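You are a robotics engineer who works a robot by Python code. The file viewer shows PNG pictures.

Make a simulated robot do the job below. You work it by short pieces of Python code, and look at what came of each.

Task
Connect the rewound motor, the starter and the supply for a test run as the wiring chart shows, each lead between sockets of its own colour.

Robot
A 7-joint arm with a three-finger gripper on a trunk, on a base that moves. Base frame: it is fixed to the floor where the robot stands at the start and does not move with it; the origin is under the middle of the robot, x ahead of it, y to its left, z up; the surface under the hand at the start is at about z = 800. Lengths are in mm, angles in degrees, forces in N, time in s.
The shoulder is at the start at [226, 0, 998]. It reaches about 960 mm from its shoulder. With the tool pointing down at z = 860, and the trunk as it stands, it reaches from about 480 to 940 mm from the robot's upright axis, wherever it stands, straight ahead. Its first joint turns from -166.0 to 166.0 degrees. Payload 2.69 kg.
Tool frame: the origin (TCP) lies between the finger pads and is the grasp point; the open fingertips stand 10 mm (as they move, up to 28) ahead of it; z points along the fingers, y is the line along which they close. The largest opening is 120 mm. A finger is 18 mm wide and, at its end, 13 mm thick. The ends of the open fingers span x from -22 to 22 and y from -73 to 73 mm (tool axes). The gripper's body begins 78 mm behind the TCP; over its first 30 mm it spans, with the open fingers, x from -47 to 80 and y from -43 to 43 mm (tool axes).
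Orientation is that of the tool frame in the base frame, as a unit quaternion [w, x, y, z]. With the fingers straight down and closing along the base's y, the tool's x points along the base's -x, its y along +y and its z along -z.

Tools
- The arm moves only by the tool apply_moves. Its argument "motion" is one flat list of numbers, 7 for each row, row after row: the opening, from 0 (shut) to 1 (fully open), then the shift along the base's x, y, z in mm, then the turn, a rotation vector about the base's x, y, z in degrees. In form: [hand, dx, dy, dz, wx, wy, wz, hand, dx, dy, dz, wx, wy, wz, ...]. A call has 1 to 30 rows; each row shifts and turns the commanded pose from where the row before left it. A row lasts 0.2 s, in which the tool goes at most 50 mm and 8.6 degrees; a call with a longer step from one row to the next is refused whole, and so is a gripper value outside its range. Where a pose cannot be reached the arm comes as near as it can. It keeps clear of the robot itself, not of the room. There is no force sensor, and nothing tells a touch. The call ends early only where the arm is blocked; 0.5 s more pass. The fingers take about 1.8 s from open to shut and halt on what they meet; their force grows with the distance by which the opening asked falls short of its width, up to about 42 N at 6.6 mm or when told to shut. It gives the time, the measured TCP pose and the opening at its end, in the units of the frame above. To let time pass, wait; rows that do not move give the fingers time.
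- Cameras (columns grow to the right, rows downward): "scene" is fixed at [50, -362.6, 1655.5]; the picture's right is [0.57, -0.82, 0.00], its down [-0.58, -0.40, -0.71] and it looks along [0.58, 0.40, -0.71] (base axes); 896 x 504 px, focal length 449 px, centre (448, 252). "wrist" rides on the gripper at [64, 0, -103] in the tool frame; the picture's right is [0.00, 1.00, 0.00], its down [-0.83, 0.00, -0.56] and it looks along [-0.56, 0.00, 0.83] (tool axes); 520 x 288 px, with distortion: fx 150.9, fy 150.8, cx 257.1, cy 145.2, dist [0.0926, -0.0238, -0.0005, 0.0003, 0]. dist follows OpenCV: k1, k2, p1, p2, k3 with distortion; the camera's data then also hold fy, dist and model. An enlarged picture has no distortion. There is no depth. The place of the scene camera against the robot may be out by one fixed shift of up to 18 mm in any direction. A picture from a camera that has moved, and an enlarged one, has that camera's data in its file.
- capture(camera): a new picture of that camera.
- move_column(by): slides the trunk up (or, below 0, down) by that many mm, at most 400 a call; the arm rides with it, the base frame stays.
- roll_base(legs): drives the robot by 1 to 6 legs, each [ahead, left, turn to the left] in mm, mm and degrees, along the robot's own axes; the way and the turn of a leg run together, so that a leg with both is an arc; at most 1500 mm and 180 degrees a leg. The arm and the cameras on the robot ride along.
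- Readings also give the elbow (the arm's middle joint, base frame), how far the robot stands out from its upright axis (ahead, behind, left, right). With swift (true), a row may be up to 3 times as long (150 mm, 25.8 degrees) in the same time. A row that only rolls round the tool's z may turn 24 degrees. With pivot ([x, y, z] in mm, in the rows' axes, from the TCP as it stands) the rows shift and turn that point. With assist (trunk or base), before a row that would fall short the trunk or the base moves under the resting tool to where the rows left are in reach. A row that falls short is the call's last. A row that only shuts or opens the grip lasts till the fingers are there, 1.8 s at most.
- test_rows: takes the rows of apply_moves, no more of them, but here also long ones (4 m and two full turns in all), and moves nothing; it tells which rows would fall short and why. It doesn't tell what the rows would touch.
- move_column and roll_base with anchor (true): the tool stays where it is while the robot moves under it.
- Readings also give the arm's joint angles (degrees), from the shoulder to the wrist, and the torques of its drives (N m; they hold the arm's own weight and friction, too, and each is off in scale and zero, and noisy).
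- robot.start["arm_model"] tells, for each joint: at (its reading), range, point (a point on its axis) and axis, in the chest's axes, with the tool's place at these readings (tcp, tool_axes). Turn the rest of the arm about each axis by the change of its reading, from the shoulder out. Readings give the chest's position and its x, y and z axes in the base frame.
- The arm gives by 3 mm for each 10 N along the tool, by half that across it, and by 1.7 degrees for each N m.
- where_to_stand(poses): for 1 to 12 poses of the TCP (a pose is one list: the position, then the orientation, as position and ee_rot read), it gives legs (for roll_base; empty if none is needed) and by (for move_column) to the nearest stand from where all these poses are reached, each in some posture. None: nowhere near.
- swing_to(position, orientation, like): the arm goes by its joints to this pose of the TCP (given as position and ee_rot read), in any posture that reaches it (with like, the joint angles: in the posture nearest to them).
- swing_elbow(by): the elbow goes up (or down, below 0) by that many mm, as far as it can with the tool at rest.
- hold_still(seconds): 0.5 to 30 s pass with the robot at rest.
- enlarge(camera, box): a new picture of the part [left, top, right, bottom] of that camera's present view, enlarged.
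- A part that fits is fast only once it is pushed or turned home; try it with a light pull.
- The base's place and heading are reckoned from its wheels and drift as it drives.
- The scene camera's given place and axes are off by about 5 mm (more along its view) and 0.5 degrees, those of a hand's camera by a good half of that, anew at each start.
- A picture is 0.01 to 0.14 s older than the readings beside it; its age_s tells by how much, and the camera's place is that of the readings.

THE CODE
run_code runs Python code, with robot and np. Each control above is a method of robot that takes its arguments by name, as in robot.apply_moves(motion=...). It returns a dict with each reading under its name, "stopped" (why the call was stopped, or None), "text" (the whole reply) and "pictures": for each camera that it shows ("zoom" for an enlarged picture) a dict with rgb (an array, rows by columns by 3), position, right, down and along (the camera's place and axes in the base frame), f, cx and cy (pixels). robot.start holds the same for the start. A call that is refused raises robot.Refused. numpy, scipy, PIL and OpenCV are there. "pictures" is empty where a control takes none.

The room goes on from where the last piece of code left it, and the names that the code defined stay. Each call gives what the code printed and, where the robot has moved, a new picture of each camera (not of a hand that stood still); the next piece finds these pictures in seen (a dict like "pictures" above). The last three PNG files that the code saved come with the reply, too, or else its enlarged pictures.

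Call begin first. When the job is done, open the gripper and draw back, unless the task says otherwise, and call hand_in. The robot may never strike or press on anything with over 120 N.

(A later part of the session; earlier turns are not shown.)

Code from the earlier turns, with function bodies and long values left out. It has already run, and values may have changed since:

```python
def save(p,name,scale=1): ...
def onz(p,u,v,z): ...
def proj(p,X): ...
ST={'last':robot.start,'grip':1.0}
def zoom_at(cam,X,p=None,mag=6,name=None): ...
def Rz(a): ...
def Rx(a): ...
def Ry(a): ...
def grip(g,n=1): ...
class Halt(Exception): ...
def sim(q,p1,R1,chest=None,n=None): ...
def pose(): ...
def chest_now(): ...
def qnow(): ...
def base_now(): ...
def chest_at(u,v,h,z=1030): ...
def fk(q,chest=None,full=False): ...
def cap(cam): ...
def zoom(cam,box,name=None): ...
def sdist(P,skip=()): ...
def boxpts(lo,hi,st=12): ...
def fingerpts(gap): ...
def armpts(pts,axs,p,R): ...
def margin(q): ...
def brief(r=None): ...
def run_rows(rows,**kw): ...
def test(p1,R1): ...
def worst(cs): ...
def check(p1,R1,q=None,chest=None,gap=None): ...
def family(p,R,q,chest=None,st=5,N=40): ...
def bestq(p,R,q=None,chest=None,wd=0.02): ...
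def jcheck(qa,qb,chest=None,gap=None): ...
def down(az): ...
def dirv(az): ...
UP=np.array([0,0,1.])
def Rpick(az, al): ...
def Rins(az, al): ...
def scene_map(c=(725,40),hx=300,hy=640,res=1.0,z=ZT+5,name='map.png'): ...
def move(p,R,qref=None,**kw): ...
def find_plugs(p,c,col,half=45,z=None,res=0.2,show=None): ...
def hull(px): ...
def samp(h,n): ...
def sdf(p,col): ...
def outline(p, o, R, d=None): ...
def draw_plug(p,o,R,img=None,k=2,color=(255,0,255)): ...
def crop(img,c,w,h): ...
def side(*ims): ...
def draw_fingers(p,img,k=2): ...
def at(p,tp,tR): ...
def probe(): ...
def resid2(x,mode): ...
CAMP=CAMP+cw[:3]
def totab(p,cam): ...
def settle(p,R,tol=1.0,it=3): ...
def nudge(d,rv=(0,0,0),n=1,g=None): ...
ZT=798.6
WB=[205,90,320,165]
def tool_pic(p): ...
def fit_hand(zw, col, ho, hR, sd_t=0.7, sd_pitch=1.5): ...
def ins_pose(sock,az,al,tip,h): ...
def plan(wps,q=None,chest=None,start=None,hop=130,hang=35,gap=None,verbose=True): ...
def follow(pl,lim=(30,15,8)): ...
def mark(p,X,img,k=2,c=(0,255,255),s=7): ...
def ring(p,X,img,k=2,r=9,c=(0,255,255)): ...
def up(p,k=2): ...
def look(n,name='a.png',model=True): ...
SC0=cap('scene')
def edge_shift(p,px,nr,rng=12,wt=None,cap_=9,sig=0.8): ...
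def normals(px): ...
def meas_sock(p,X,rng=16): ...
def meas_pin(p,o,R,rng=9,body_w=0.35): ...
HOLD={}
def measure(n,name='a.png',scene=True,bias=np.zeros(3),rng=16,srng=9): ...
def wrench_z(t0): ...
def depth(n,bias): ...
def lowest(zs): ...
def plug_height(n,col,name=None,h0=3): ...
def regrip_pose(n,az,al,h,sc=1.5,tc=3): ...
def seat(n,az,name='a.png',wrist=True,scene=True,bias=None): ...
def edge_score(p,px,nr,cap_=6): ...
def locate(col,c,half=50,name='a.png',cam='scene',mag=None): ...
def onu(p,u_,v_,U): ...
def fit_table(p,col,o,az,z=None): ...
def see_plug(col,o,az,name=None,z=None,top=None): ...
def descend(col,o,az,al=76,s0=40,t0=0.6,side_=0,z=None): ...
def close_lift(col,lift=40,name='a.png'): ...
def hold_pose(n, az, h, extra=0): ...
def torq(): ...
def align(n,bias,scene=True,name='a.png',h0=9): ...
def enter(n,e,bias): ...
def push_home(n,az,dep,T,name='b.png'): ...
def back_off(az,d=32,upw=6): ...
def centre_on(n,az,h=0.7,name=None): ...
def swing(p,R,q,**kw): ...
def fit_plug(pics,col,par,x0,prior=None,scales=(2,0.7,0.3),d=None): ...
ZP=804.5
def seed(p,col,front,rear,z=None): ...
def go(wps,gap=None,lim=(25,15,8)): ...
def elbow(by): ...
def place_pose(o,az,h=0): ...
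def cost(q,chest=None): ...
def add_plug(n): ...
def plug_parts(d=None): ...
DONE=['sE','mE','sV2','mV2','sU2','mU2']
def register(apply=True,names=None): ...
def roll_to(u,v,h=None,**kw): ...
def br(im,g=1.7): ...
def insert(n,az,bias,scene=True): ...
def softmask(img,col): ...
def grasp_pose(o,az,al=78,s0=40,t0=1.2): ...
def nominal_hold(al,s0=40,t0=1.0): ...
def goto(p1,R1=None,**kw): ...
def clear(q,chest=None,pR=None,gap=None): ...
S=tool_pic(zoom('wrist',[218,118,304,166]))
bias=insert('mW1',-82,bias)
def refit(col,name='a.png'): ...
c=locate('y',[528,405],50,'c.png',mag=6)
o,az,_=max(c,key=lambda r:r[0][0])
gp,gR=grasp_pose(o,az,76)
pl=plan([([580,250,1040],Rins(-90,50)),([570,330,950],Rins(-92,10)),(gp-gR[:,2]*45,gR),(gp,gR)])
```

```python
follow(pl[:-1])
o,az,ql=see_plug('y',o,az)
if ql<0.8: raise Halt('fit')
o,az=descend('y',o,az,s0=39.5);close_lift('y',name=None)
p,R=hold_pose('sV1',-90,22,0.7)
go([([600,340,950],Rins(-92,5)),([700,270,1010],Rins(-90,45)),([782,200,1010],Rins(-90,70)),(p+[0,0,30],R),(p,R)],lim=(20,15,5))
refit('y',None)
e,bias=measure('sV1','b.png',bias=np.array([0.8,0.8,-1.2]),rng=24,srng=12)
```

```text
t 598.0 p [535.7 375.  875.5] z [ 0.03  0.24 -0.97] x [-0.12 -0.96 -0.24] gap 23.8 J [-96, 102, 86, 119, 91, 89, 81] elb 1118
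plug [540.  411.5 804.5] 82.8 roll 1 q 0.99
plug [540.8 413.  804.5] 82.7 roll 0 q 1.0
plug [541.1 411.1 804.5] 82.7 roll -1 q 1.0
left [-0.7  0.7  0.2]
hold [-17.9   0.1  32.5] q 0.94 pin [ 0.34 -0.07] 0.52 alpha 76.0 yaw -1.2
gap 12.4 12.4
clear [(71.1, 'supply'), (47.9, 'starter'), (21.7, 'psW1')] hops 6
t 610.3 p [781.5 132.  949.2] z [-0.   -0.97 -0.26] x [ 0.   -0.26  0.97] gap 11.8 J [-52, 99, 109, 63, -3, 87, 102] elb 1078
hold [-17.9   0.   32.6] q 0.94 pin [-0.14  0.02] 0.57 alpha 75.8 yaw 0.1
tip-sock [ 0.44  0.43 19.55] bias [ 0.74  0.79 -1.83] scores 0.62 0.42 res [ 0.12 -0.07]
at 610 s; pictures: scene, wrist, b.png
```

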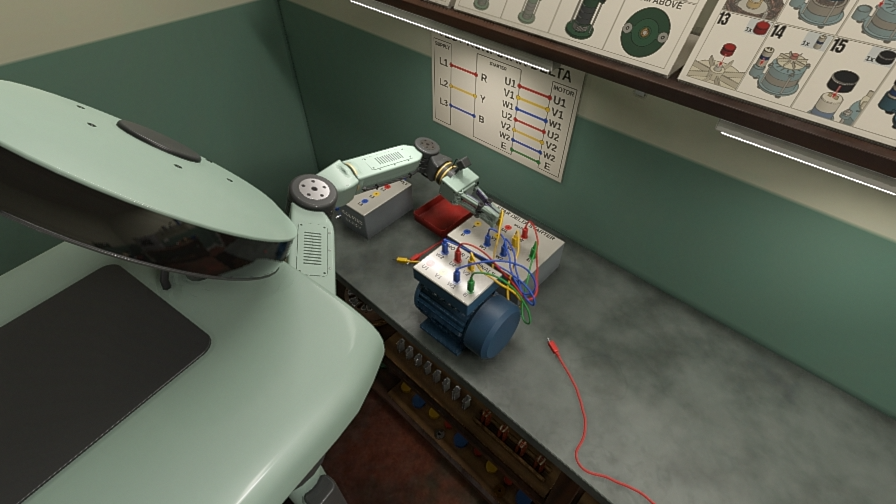

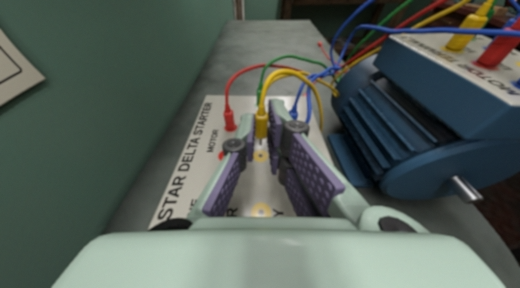

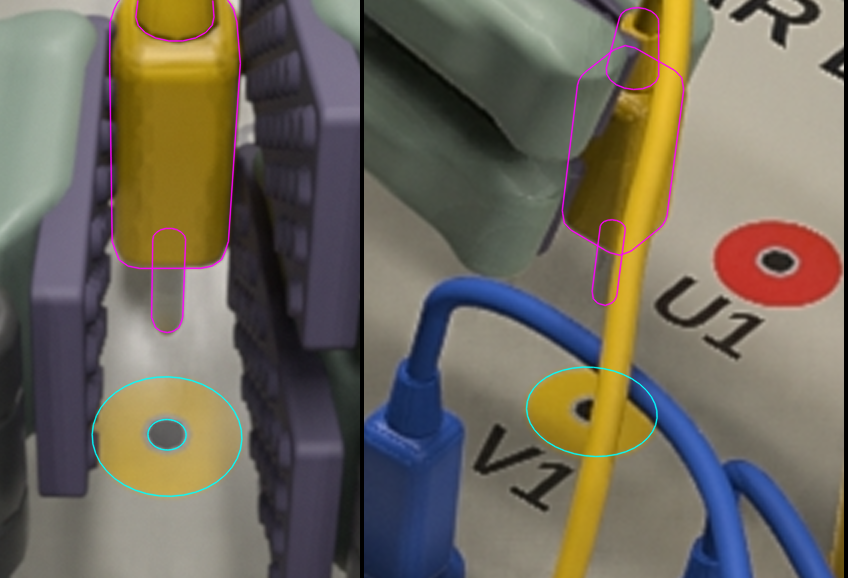

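```python
def wrist_only(n,ez,eguess,name=None):
    """pin tip minus socket, given the tip's height"""
    tp,tR=pose();T=tp+tR@(HOLD['o']+HOLD['R'][:,0]*14);Xg=T-np.r_[eguess[:2],ez]
    zw=zoom('wrist',[210,112,314,170]);u,s=meas_sock(zw,Xg,12);X=onz(zw,*u,Xg[2])
    if name:
        a=up(zw,2);ring(zw,X,a,2);ring(zw,X,a,2,2.3);draw_plug(zw,tp+tR@HOLD['o'],tR@HOLD['R'],a,2);save(crop(a,(520,290),360,578),name)
    print('wrist only',(T-X).round(2),round(s,2));return T-X
def align_w(n,e,bias,name='a.png'):
    zc=e[2];zr0=pose()[0][2]-e[2]
    for i,h in enumerate((9,5,5,5)):
        dz=h-e[2];nudge([-e[0]*0.9,-e[1]*0.9,dz],n=3 if i==0 else 1);zc+=dz
        ez=0.5*zc+0.5*(pose()[0][2]-zr0);e=wrist_only(n,ez,np.zeros(3),name)
        if i>0 and np.hypot(*e[:2])<0.9: break
    return e
def insert_w(n,az,e,bias):
    e=align_w(n,e,bias)
    dep,T=enter(n,e,bias);push_home(n,az,dep,T,None)
    back_off(az);seat(n,az,'b.png');add_plug(n);DONE.append(n)
insert_w('sV1',-90,e,bias)
nudge([0,30,70],n=3)
zoom('scene',[370,205,560,320],'c.png')
```

```text
wrist only [0.2  0.   9.02] 0.48
wrist only [-0.36  0.22  5.11] 0.4
enter (cmd,depth,N) [(3.5, 3.3, 1.2), (6.0, 4.8, 2.7), (8.5, 6.9, 3.2), (11.0, 9.2, 5.7)] dmax 9.6
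regrip [ 0.  -7.9  5.4] gap 12.3 push (cmd,moved,N) [(2.5, 0.0, 3.5), (5.0, 0.4, 6.8), (7.5, 1.4, 9.7), (10.0, 4.8, 7.9), (12.5, 5.0, 10.9), (15.0, 5.1, 17.6), (17.5, 5.2, 19.9), (20.0, 5.3, 23.2), (22.5, 6.8, 29.1)]
sV1 scene h -1.0 0.32 ring [-0.4  0.8] 0.42
sV1 wrist h 0.5 0.76 ring [ 5.  -9.2] 0.55
at 626 s; pictures: scene, wrist, a.png, b.png, c.png
```

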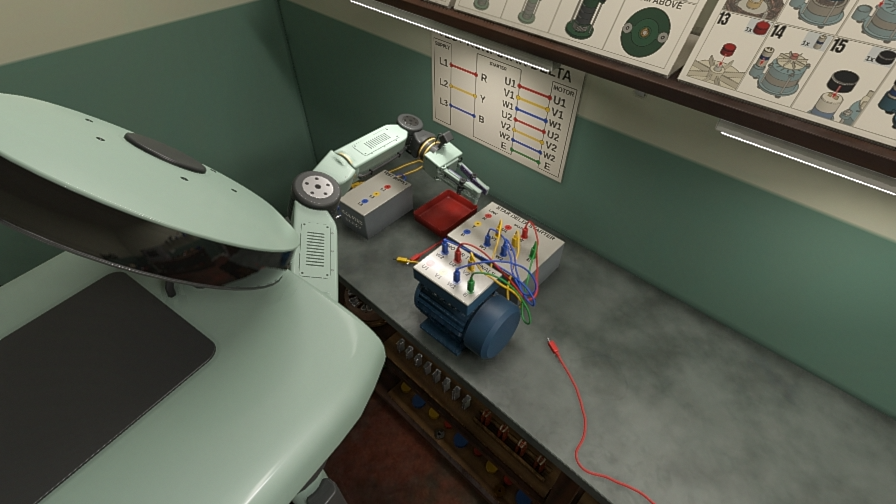

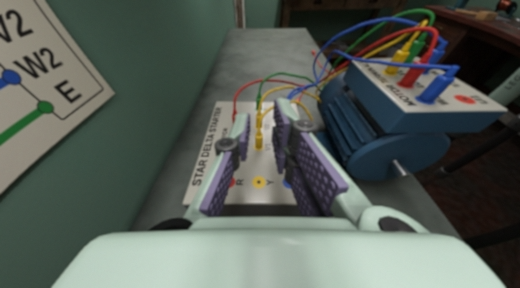

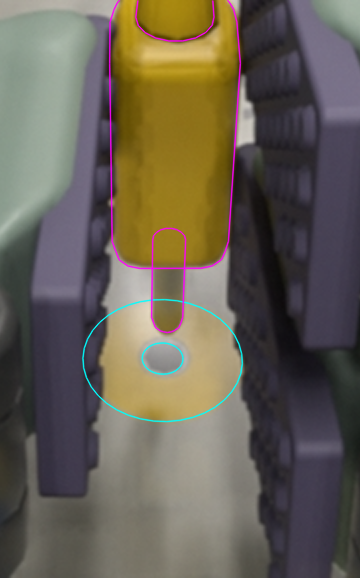

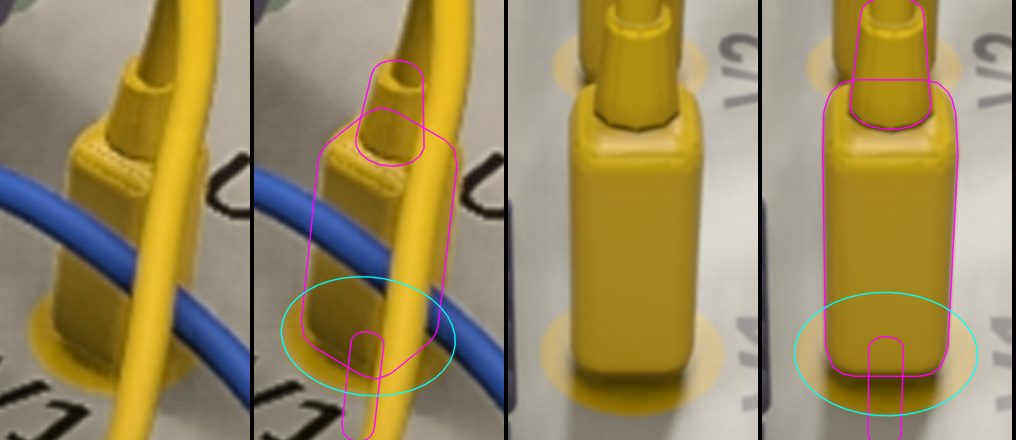

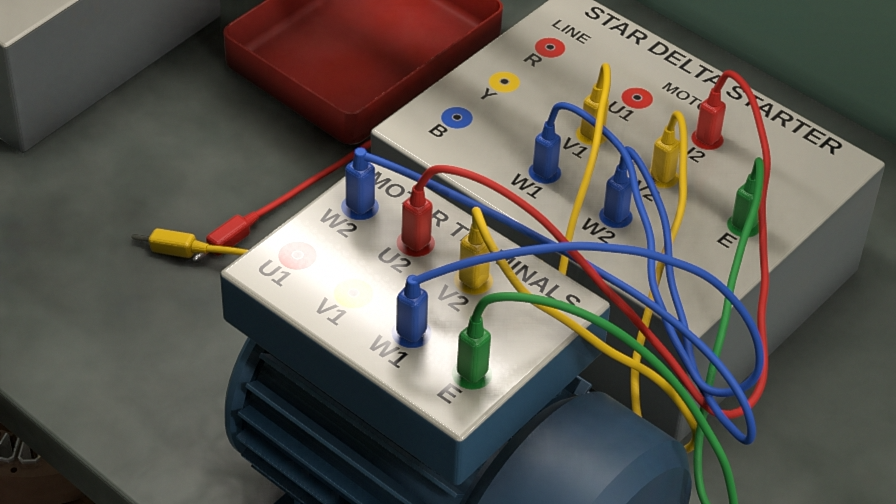

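```python
p=zoom_at('scene',np.array([610,280,ZP]),SC0,6);pz=zoom('scene',[370,205,560,320])
a=onz(pz,150,241,ZP);b=onz(pz,195,247,ZP);o,az,_=seed(p,'y',proj(p,a),proj(p,b))
gp,gR=grasp_pose(o,az,76);grip(24/120)
go([([720,270,1020],Rins(-90,45)),([640,290,950],Rpick(az,85)),(gp-gR[:,2]*45,gR)])
o,az,ql=see_plug('y',o,az,'a.png')
```

```text
seed [604. 291. 804.] 123 -> [605.5 291.2 804.5] 120.0 0.82
clear [(72.0, 'mterm'), (19.4, 'motor'), (45.5, 'table')] hops 4
t 631.8 p [624.2 259.6 874.6] z [-0.12  0.21 -0.97] x [ 0.48 -0.84 -0.24] gap 23.9 J [-70, 107, 90, 109, 81, 96, 30] elb 1132
plug [605.4 292.6 804.5] 110.4 roll -8 q 0.89
at 632 s; pictures: scene, wrist, a.png
```

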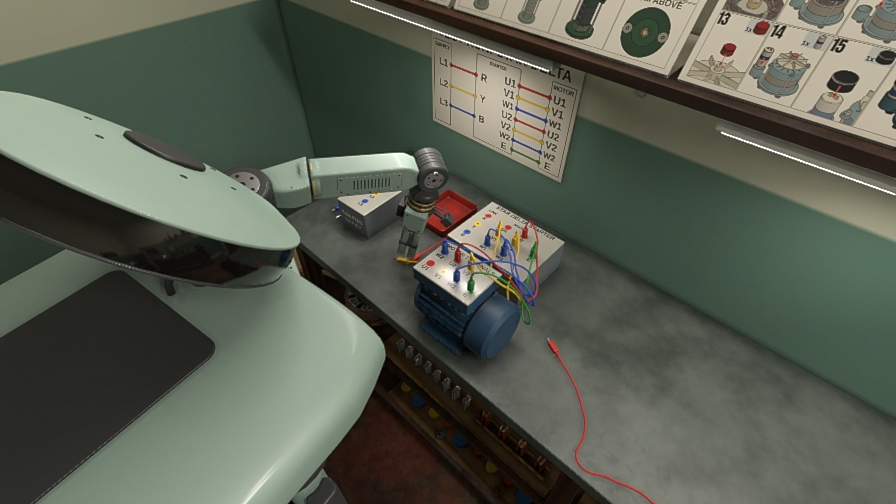

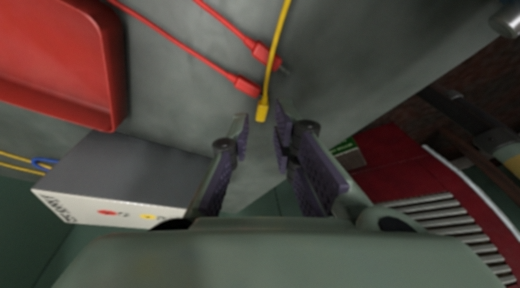

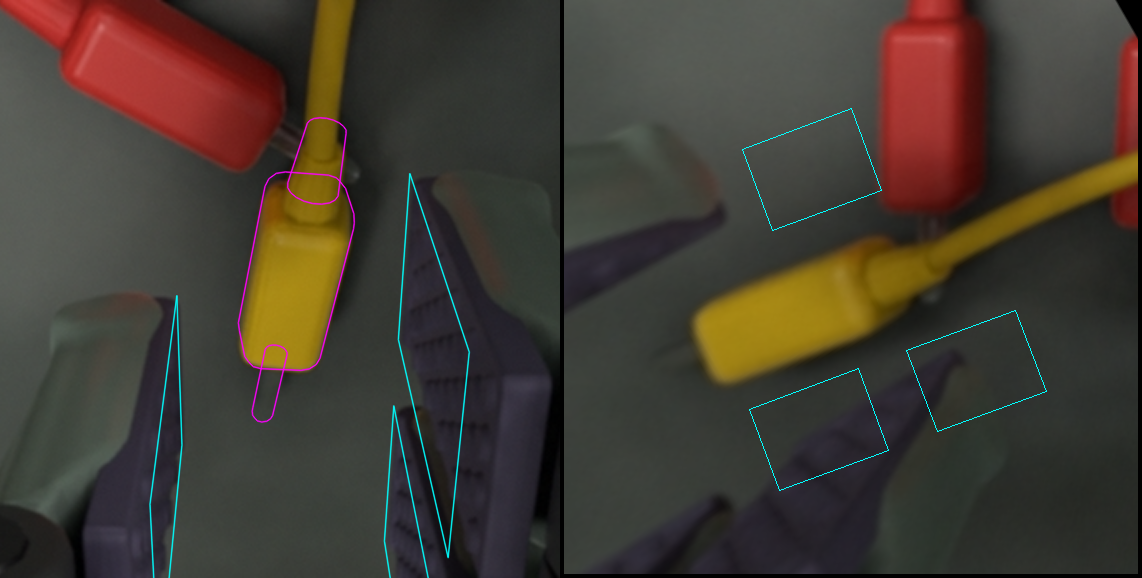

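```python
zw=zoom_at('wrist',o-dirv(az)*15+[0,0,6],None,4.2)
def par(x):
    R=Rz(x[2])@Ry(x[3])@Rx(x[4]);body=plug_parts()[0];zmin=(body@R.T)[:,2].min()
    return np.array([x[0],x[1],ZT-zmin]),R
xs,qs=fit_plug([p],'y',par,[*o[:2],112,8,0],lambda x:np.full(4,x[4]/40));xw,qw=fit_plug([zw],'y',par,[*o[:2],110,8,0],lambda x:np.full(4,x[4]/40));xb,qb=fit_plug([p,zw],'y',par,[*o[:2],110,8,0],lambda x:np.full(4,x[4]/40))
print(xs,qs,xw,qw,xb,qb)
save(side(crop(draw_plug(zw,*par(xb)),(520,289),400,500),crop(draw_plug(p,*par(xb),None,4),proj(p,o-dirv(az)*15)*4,600,500)),'a.png')
```

```text
[606.61 291.45 109.76  11.17  -0.02] 1.0 [605.39 291.98 112.2   11.08   1.59] 1.0 [605.83 291.36 111.79  10.56   4.26] 0.8405797101449275
at 632 s; pictures: a.png
```

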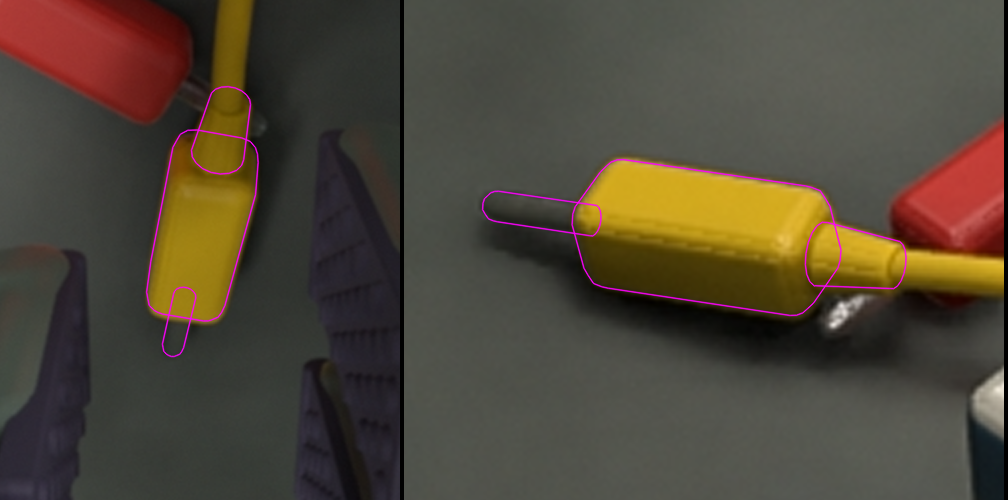

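```python
ST['pick']=(76,38.5,-2.0);ho,hR=nominal_hold(*ST['pick'])
def tool_for(x):
    o_,R_=par([x[0],x[1],x[2],11,0]);R=R_@hR.T;return o_-R@ho,R
grip(20/120);x=xw.copy()
for d in (16,0,0):
    gp,gR=tool_for(x)
    if d or np.linalg.norm(gp-pose()[0])>0.9: goto(gp-gR[:,2]*d,gR,step=8,quiet=True)
    zw=zoom_at('wrist',o-dirv(az)*15+[0,0,6],None,4.2)
    x3,ql=fit_plug([zw],'y',lambda y:par([y[0],y[1],y[2],11,0]),x[:3]);x[:3]=x3;print(x3,ql,(tool_for(x)[0]-pose()[0]).round(1))
save(draw_fingers(zw,draw_plug(zw,*par([*x[:3],11,0]))),'a.png')
close_lift('y',name='b.png')
```

```text
[604.69 291.3  111.75] 1.0 [ -1.6  -0.6 -16.2]
[604.72 292.21 111.51] 1.0 [ 0.3  0.9 -2.5]
[602.96 292.11 111.66] 1.0 [0.3 0.1 1.5]
hold [-19.2   0.4  30.1] q 0.78 pin [0.32 0.54] 0.27 alpha 76.0 yaw -0.0
gap 12.1 12.1
at 638 s; pictures: scene, wrist, a.png, b.png
```

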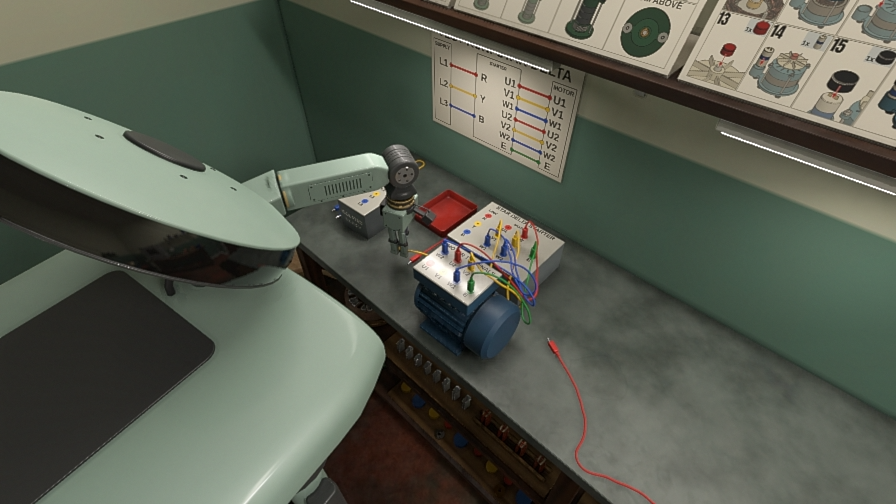

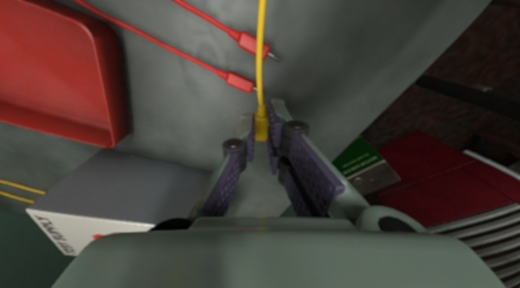

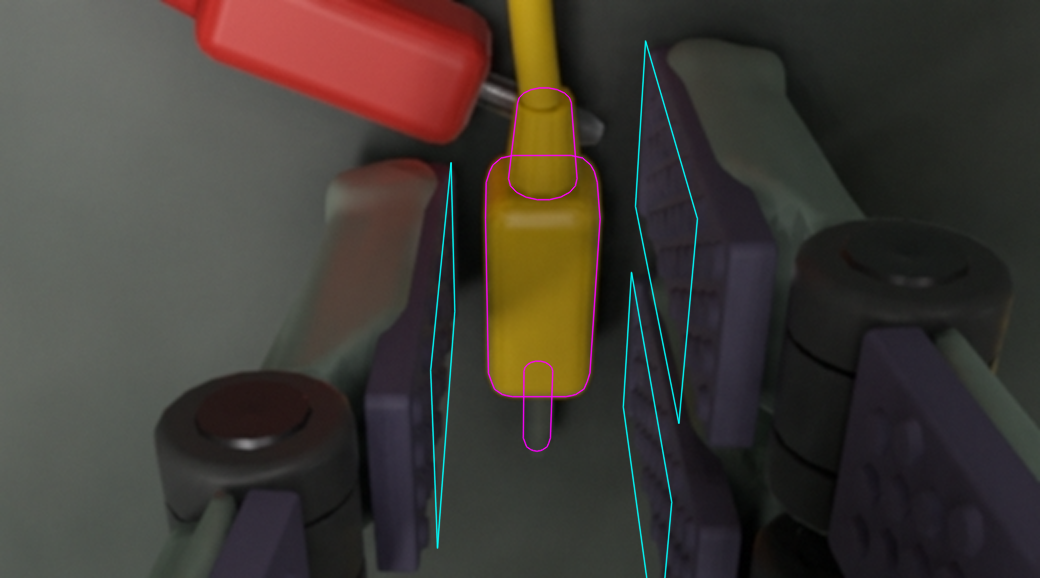

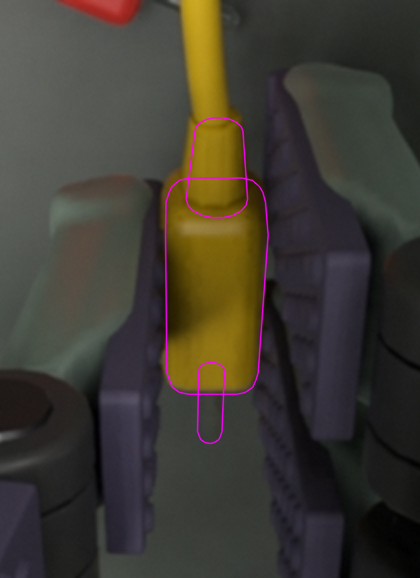

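```python
p,R=hold_pose('mV1',-82,22,0.7)
go([([640,290,950],Rins(-80,5)),([690,230,1030],Rins(-90,45)),([690,120,1120],Rins(-90,65)),([660,60,1150],Rins(-90,72)),(p+[15,-10,80],R),(p,R)],lim=(20,15,5))
refit('y',None)
e,bias=measure('mV1','b.png',bias=np.array([1.0,0.6,-1.5]),rng=24,srng=14)
```

```text
clear [(54.9, 'shelf'), (58.4, 'motor'), (20.9, 'pmU2')] hops 8
posture differs [-72. 110.  78.  93.   1.  77.  75.] [-69. 100.  70.  94.  12.  78.  65.]
posture differs [-95. 105.  75. 116.  -2.  68.  78.] [-93.  97.  70. 116.   7.  69.  68.]
t 647.3 p [ 542.1   91.9 1035.3] z [ 0.13 -0.96 -0.25] x [ 0.03 -0.25  0.97] gap 12.1 J [-98, 97, 82, 121, 7, 68, 81] elb 1068
hold [-19.4   0.4  30.2] q 0.51 pin [0.27 1.01] 0.33 alpha 76.0 yaw -0.0
tip-sock [ 0.85  3.4  24.36] bias [1.08 4.78 2.59] scores 0.7 0.6 res [0.04 0.11]
at 647 s; pictures: scene, wrist, b.png
```

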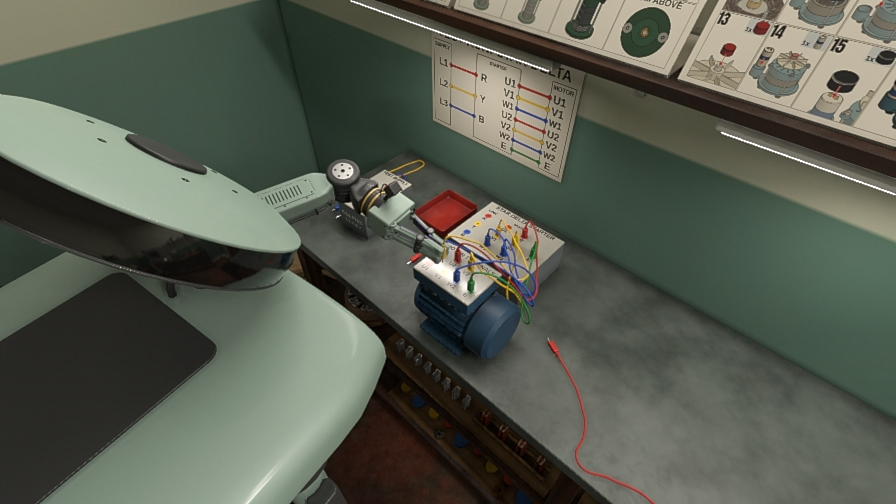

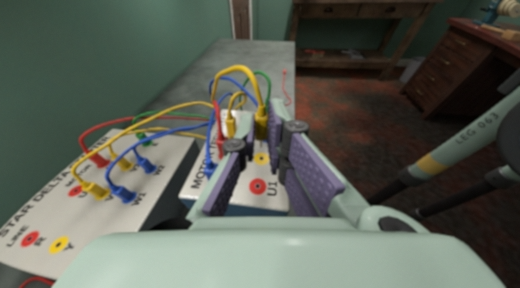

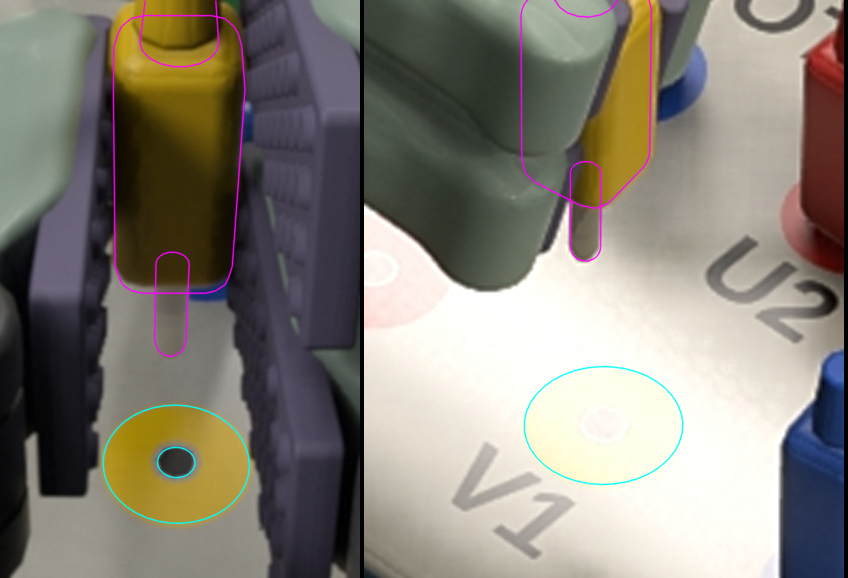

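```python
tip_=HOLD['o']+HOLD['R'][:,0]*14;rd=(CAMP-tip_)/np.linalg.norm(CAMP-tip_);HOLD['o']=HOLD['o']+rd*5.6;print(HOLD['o'])
def enter(n,e,bias):
    T=torq();z0=pose()[0][2]-e[2];cmd=0
    nudge([-e[0]*0.8,-e[1]*0.8,-e[2]-1],n=3);cmd=1
    ho,hR=HOLD['o'],HOLD['R'];dmax=14+((np.array([-22,0,28])-ho)@(-hR[:,0]))-1.5
    log=[]
    for i in range(8):
        nudge([0,0,-2.5]);cmd+=2.5;F=wrench_z(T);dep=z0-pose()[0][2];log.append((cmd,round(dep,1),round(F[2],1)))
        if cmd>=6 and dep<2.0 and F[2]>6:
            print('missed?',log);nudge([0,0,cmd+5],n=3);raise Halt('miss')
        if dep>min(dmax,9.0) or F[2]>14.5: break
    print('enter (cmd,depth,N)',[tuple(float(x) for x in l) for l in log],'dmax',round(dmax,1))
    nudge([0,0,max(0,cmd-dep-0.5)],n=2);return dep,T
e,bias=align('mV1',np.array([1.0,0.7,-1.3]),True,name='a.png')
dep,T=enter('mV1',e,bias)
look('mV1','c.png',False)
```

```text
[-16.16   0.23  25.58]
tip-sock [ 0.82  3.66 24.1 ] bias [ 1.41  1.41 -1.93] scores 0.72 0.6 res [-0.19  0.11]
tip-sock [-0.08  0.59  8.21] bias [ 2.27  1.1  -1.45] scores 0.56 0.62 res [-0.21  0.13]
tip-sock [-0.22 -1.01  5.36] bias [ 0.96  0.88 -2.77] scores 0.56 0.63 res [-0.13  0.06]
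tip-sock [0.19 0.38 4.75] bias [ 1.41 -0.66 -3.57] scores 0.53 0.62 res [-0.22  0.1 ]
enter (cmd,depth,N) [(3.5, 4.2, 2.5), (6.0, 6.0, 3.7), (8.5, 9.2, 5.1)] dmax 6.2
at 652 s; pictures: scene, wrist, a.png, c.png
```

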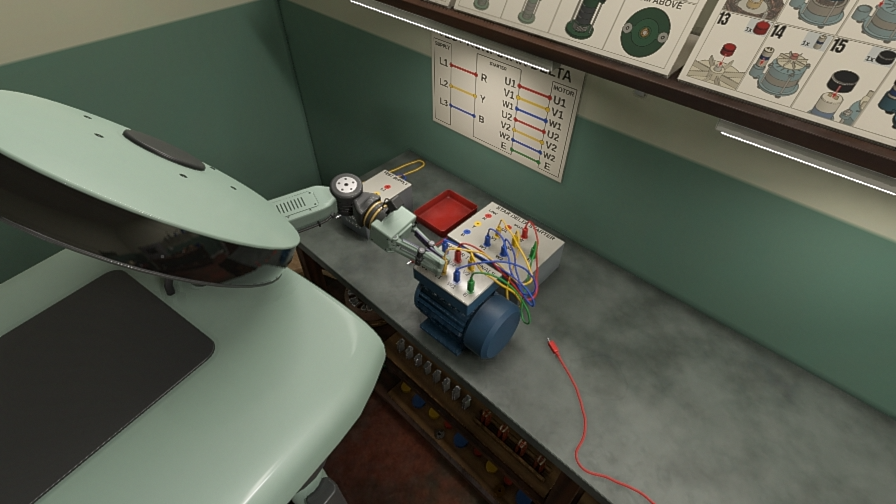

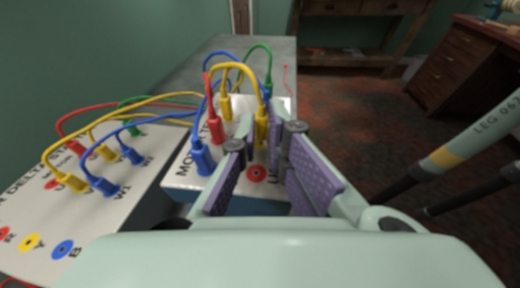

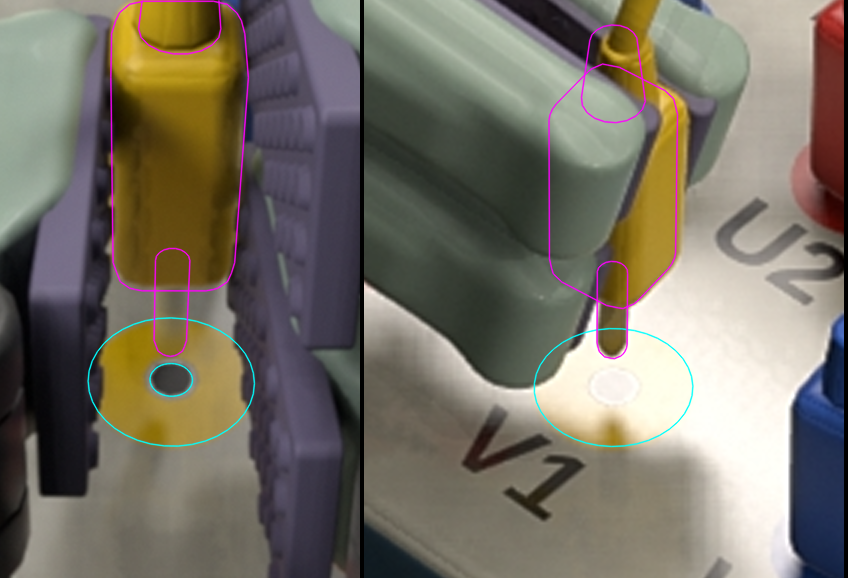

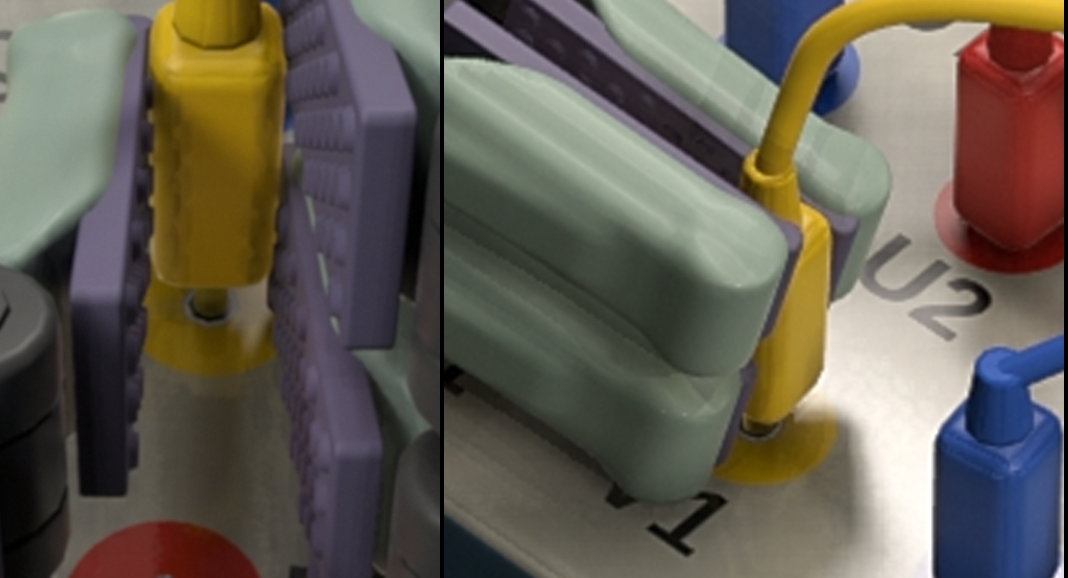

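```python
def push_home(n,az,dep,T,name='b.png'):
    tp,tR=pose();ho,hR=HOLD['o'],HOLD['R'];o=tp+tR@ho;C=tp+tR@[-22,0,28];f=dirv(az)
    grip(20/120)
    d=UP*(o[2]+2.6-C[2])+f*((o-C)@f+2.5);nudge(d,n=2)
    grip(0,2);gap=ST['last']['finger_gap'];z0=pose()[0][2];cmd=0;log=[]
    for i in range(11):
        nudge([0,0,-2.5]);cmd+=2.5;F=wrench_z(T);mv=z0-pose()[0][2];log.append((cmd,float(round(mv,1)),float(round(F[2],1))))
        if F[2]>26: break
    print('regrip',d.round(1),'gap',gap,'push (cmd,moved,N)',log)
    if name: look(n,name,False)
    nudge([0,0,max(0,cmd-mv-0.5)],n=2);grip(21/120)
push_home('mV1',-82,dep,T,None);back_off(-82);seat('mV1',-82,'b.png');add_plug('mV1');DONE.append('mV1')
nudge([-5,25,60],n=3)
zoom('scene',[420,195,610,340],'c.png')
```

```text
regrip [ 0.2 -1.6  8.9] gap 12.5 push (cmd,moved,N) [(2.5, 0.5, 4.6), (5.0, 3.3, 7.9), (7.5, 4.4, 8.8), (10.0, 7.6, 8.8), (12.5, 8.0, 16.1), (15.0, 8.3, 22.9), (17.5, 8.5, 29.4)]
mV1 scene h 0.25 0.52 ring [-0.5  1. ] 0.45
mV1 wrist h 0.75 0.64 ring [ 1.5 -7.4] 0.59
at 662 s; pictures: scene, wrist, b.png, c.png
```

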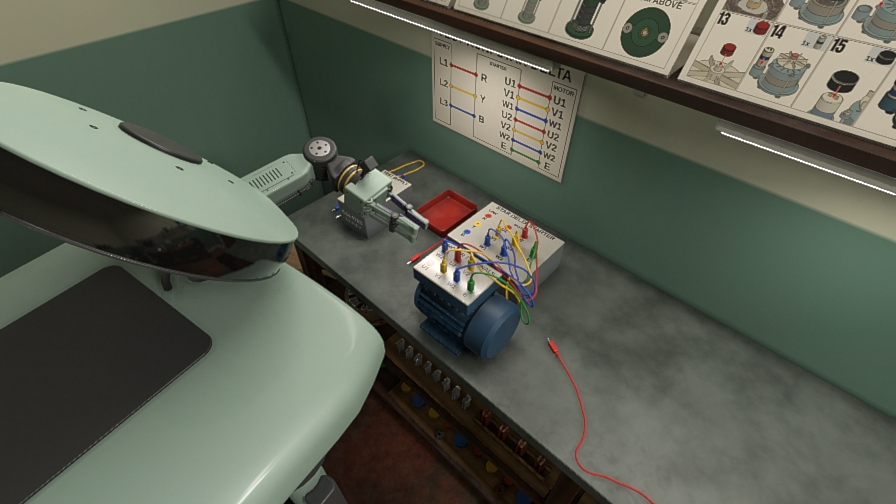

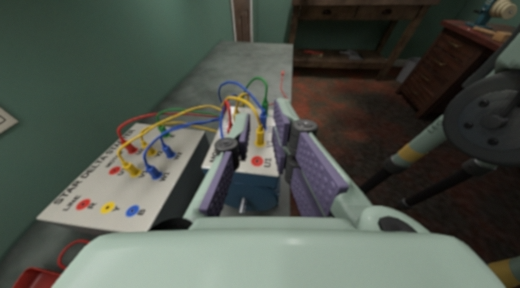

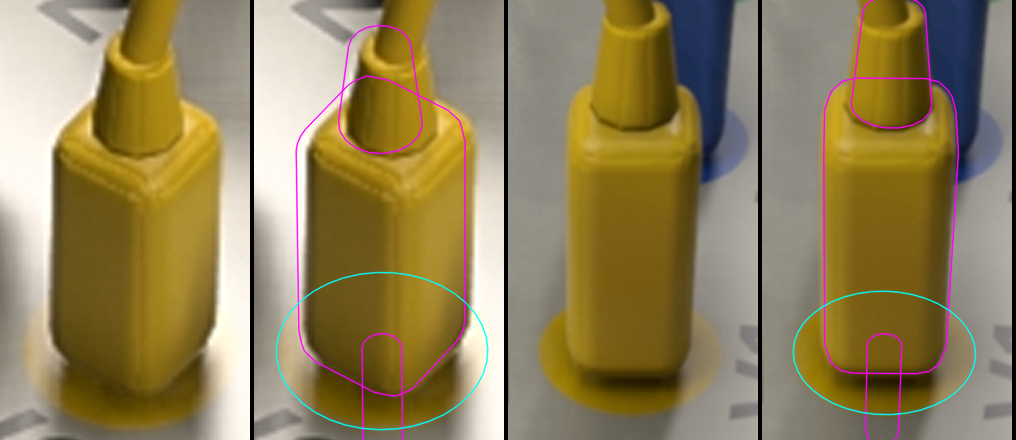

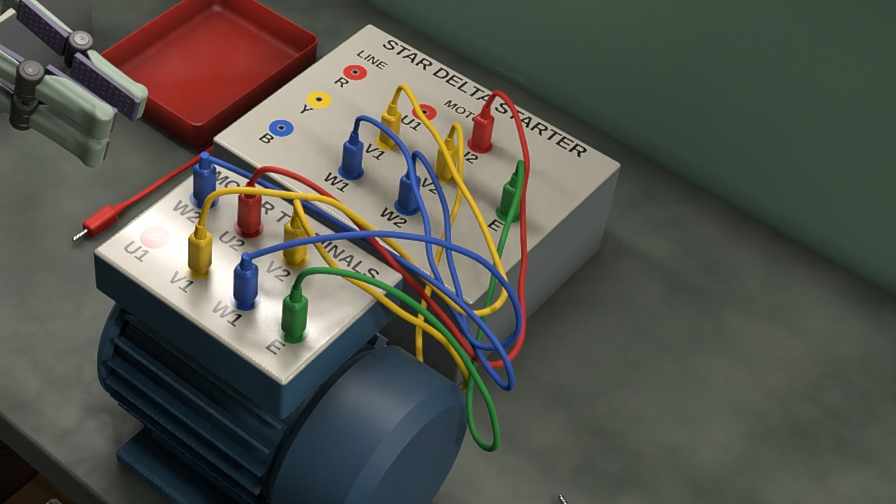

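```python
c=locate('r',[655,-155],45,None,mag=6)
o,az,_=c[0];gp,gR=grasp_pose(o,az,76);grip(26/120)
W0=([660,200,1090],Rins(-90,65));W1=([740,70,1085],Rins(-90,62));W2=([740,-130,1065],Rins(-90,52))
go([W0,W1,W2,([700,-230,980],Rpick(80,88)),(gp-gR[:,2]*45+[0,-15,0],gR)],lim=(20,15,8))
o,az,ql=see_plug('r',o,az,'a.png')
```

```text
[ 663.3 -143.7  804.5] 62.8 0.99
clear [(34.4, 'shelf'), (91.7, 'shelf'), (33.2, 'pmW2')] hops 9
t 672.9 p [ 646.3 -191.2  875.2] z [ 0.12  0.22 -0.97] x [-0.44 -0.86 -0.25] gap 26.1 J [-11, 111, 96, 106, 79, 91, 32] elb 1159
plug [ 661.9 -143.7  804.5] 63.1 roll 0 q 0.94
at 673 s; pictures: scene, wrist, a.png
```

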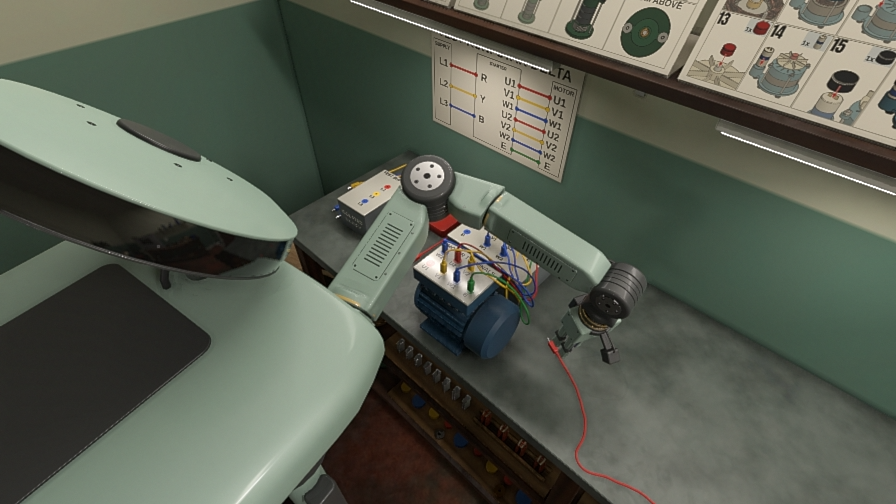

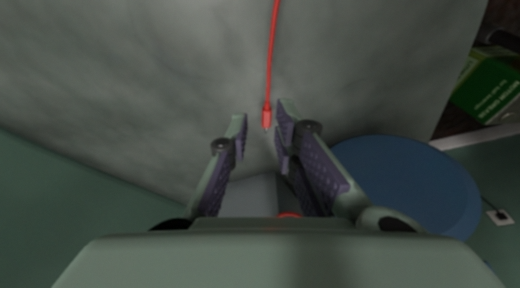

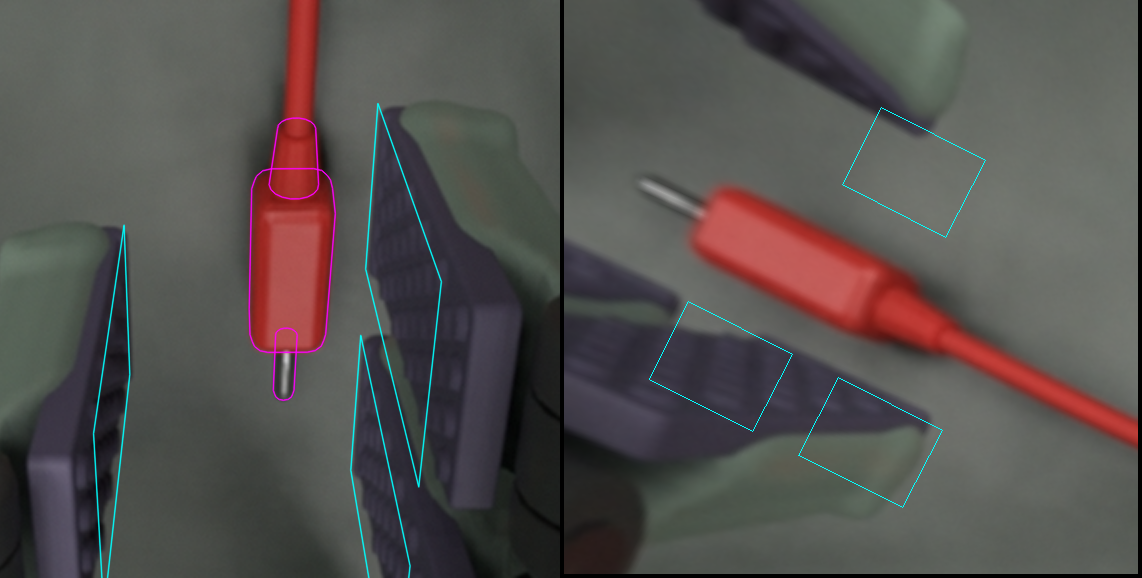

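```python
o,az=descend('r',o,az,s0=39.5);close_lift('r',name=None)
p,R=hold_pose('sU1',-90,22,0.7)
go([([700,-230,960],Rpick(70,80)),([820,-330,1040],Ry(-8)@Rins(-90,35)),([870,-330,1110],Ry(-10)@Rins(-90,60)),([860,-100,1070],Rins(-90,62)),([840,120,1030],Rins(-90,72)),(p+[0,0,30],R),(p,R)],lim=(18,15,5))
refit('r',None)
e,bias=measure('sU1','b.png',bias=np.array([0.8,0.8,-1.6]),rng=24,srng=12)
```

```text
plug [ 662.1 -141.7  804.5] 63.0 roll 0 q 0.99
plug [ 663.4 -142.3  804.5] 63.2 roll 0 q 0.96
left [-0.2 -0.2 -1.1]
hold [-17.4   0.2  32.5] q 0.99 pin [0.05 0.  ] 0.34 alpha 75.7 yaw -0.0
gap 12.0 12.0
clear [(33.5, 'shelf'), (48.0, 'starter'), (22.1, 'psV1')] hops 10
t 690.9 p [824.  132.6 951.1] z [-0.   -0.96 -0.26] x [-0.   -0.26  0.96] gap 12.0 J [-41, 100, 119, 48, -10, 94, 105] elb 1083
hold [-17.4   0.1  32.3] q 0.94 pin [0.02 0.2 ] 0.45 alpha 76.0 yaw -0.1
tip-sock [ 1.34  1.82 22.66] bias [ 1.01  0.78 -0.89] scores 0.63 0.44 res [-0.1   0.05]
at 691 s; pictures: scene, wrist, b.png
```

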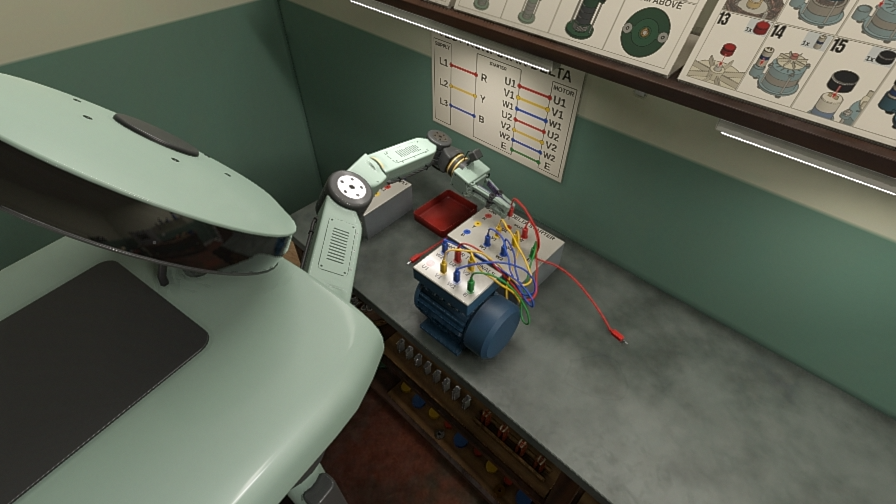

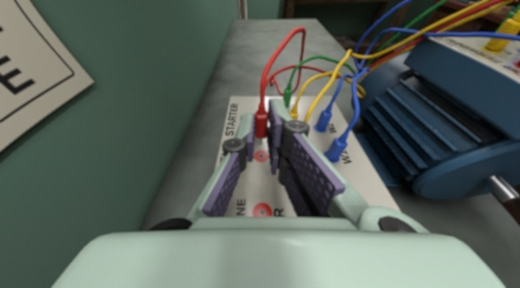

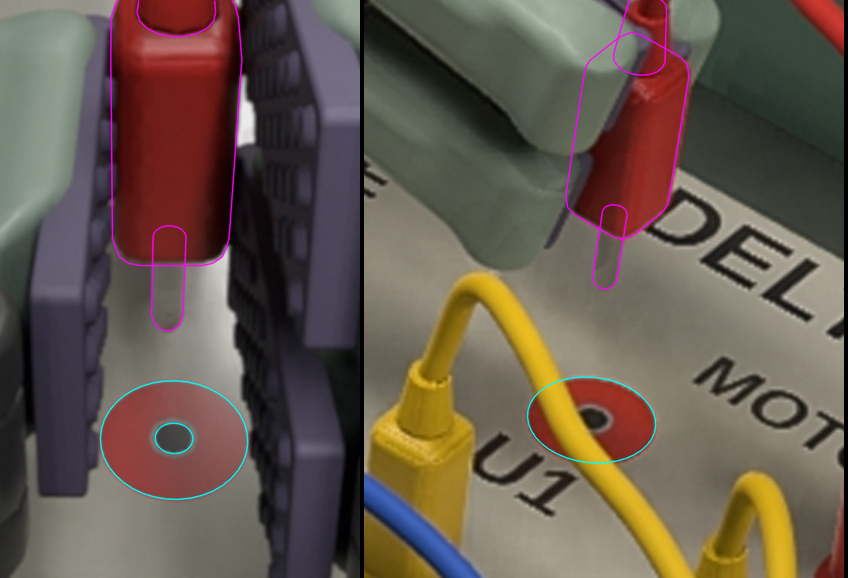

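```python
bias=insert('sU1',-90,bias)
nudge([0,10,85],n=3)
c=locate('r',[790,-240],70,'c.png',mag=4)
```

```text
tip-sock [ 1.32  1.82 22.67] bias [ 1.    0.78 -0.88] scores 0.63 0.44 res [-0.11  0.05]
tip-sock [-0.8   0.46  8.53] bias [ 2.03  1.92 -0.92] scores 0.53 0.41 res [0.03 0.  ]
tip-sock [0.97 0.02 4.37] bias [ 0.74  2.1  -1.43] scores 0.49 0.46 res [ 0.13 -0.07]
tip-sock [ 0.17 -0.66  4.91] bias [ 1.33  1.63 -1.5 ] scores 0.47 0.43 res [-0.07  0.02]
enter (cmd,depth,N) [(3.5, 2.7, 1.9), (6.0, 4.3, 3.7), (8.5, 7.6, 3.7), (11.0, 9.4, 5.7)] dmax 9.1
regrip [ 0.  -7.8  5.9] gap 12.4 push (cmd,moved,N) [(2.5, 0.3, 5.9), (5.0, 0.5, 8.5), (7.5, 0.8, 9.9), (10.0, 4.3, 8.7), (12.5, 6.4, 12.6), (15.0, 6.5, 16.0), (17.5, 6.6, 21.5), (20.0, 6.7, 25.5), (22.5, 6.8, 31.2)]
sU1 scene h -0.25 0.63 ring [0.  0.6] 0.63
sU1 wrist h 0.25 0.72 ring [ 8.5 -1.4] 0.56
[ 778.4 -258.   804.5] -99.7 0.92
at 708 s; pictures: scene, wrist, a.png, b.png, c.png
```

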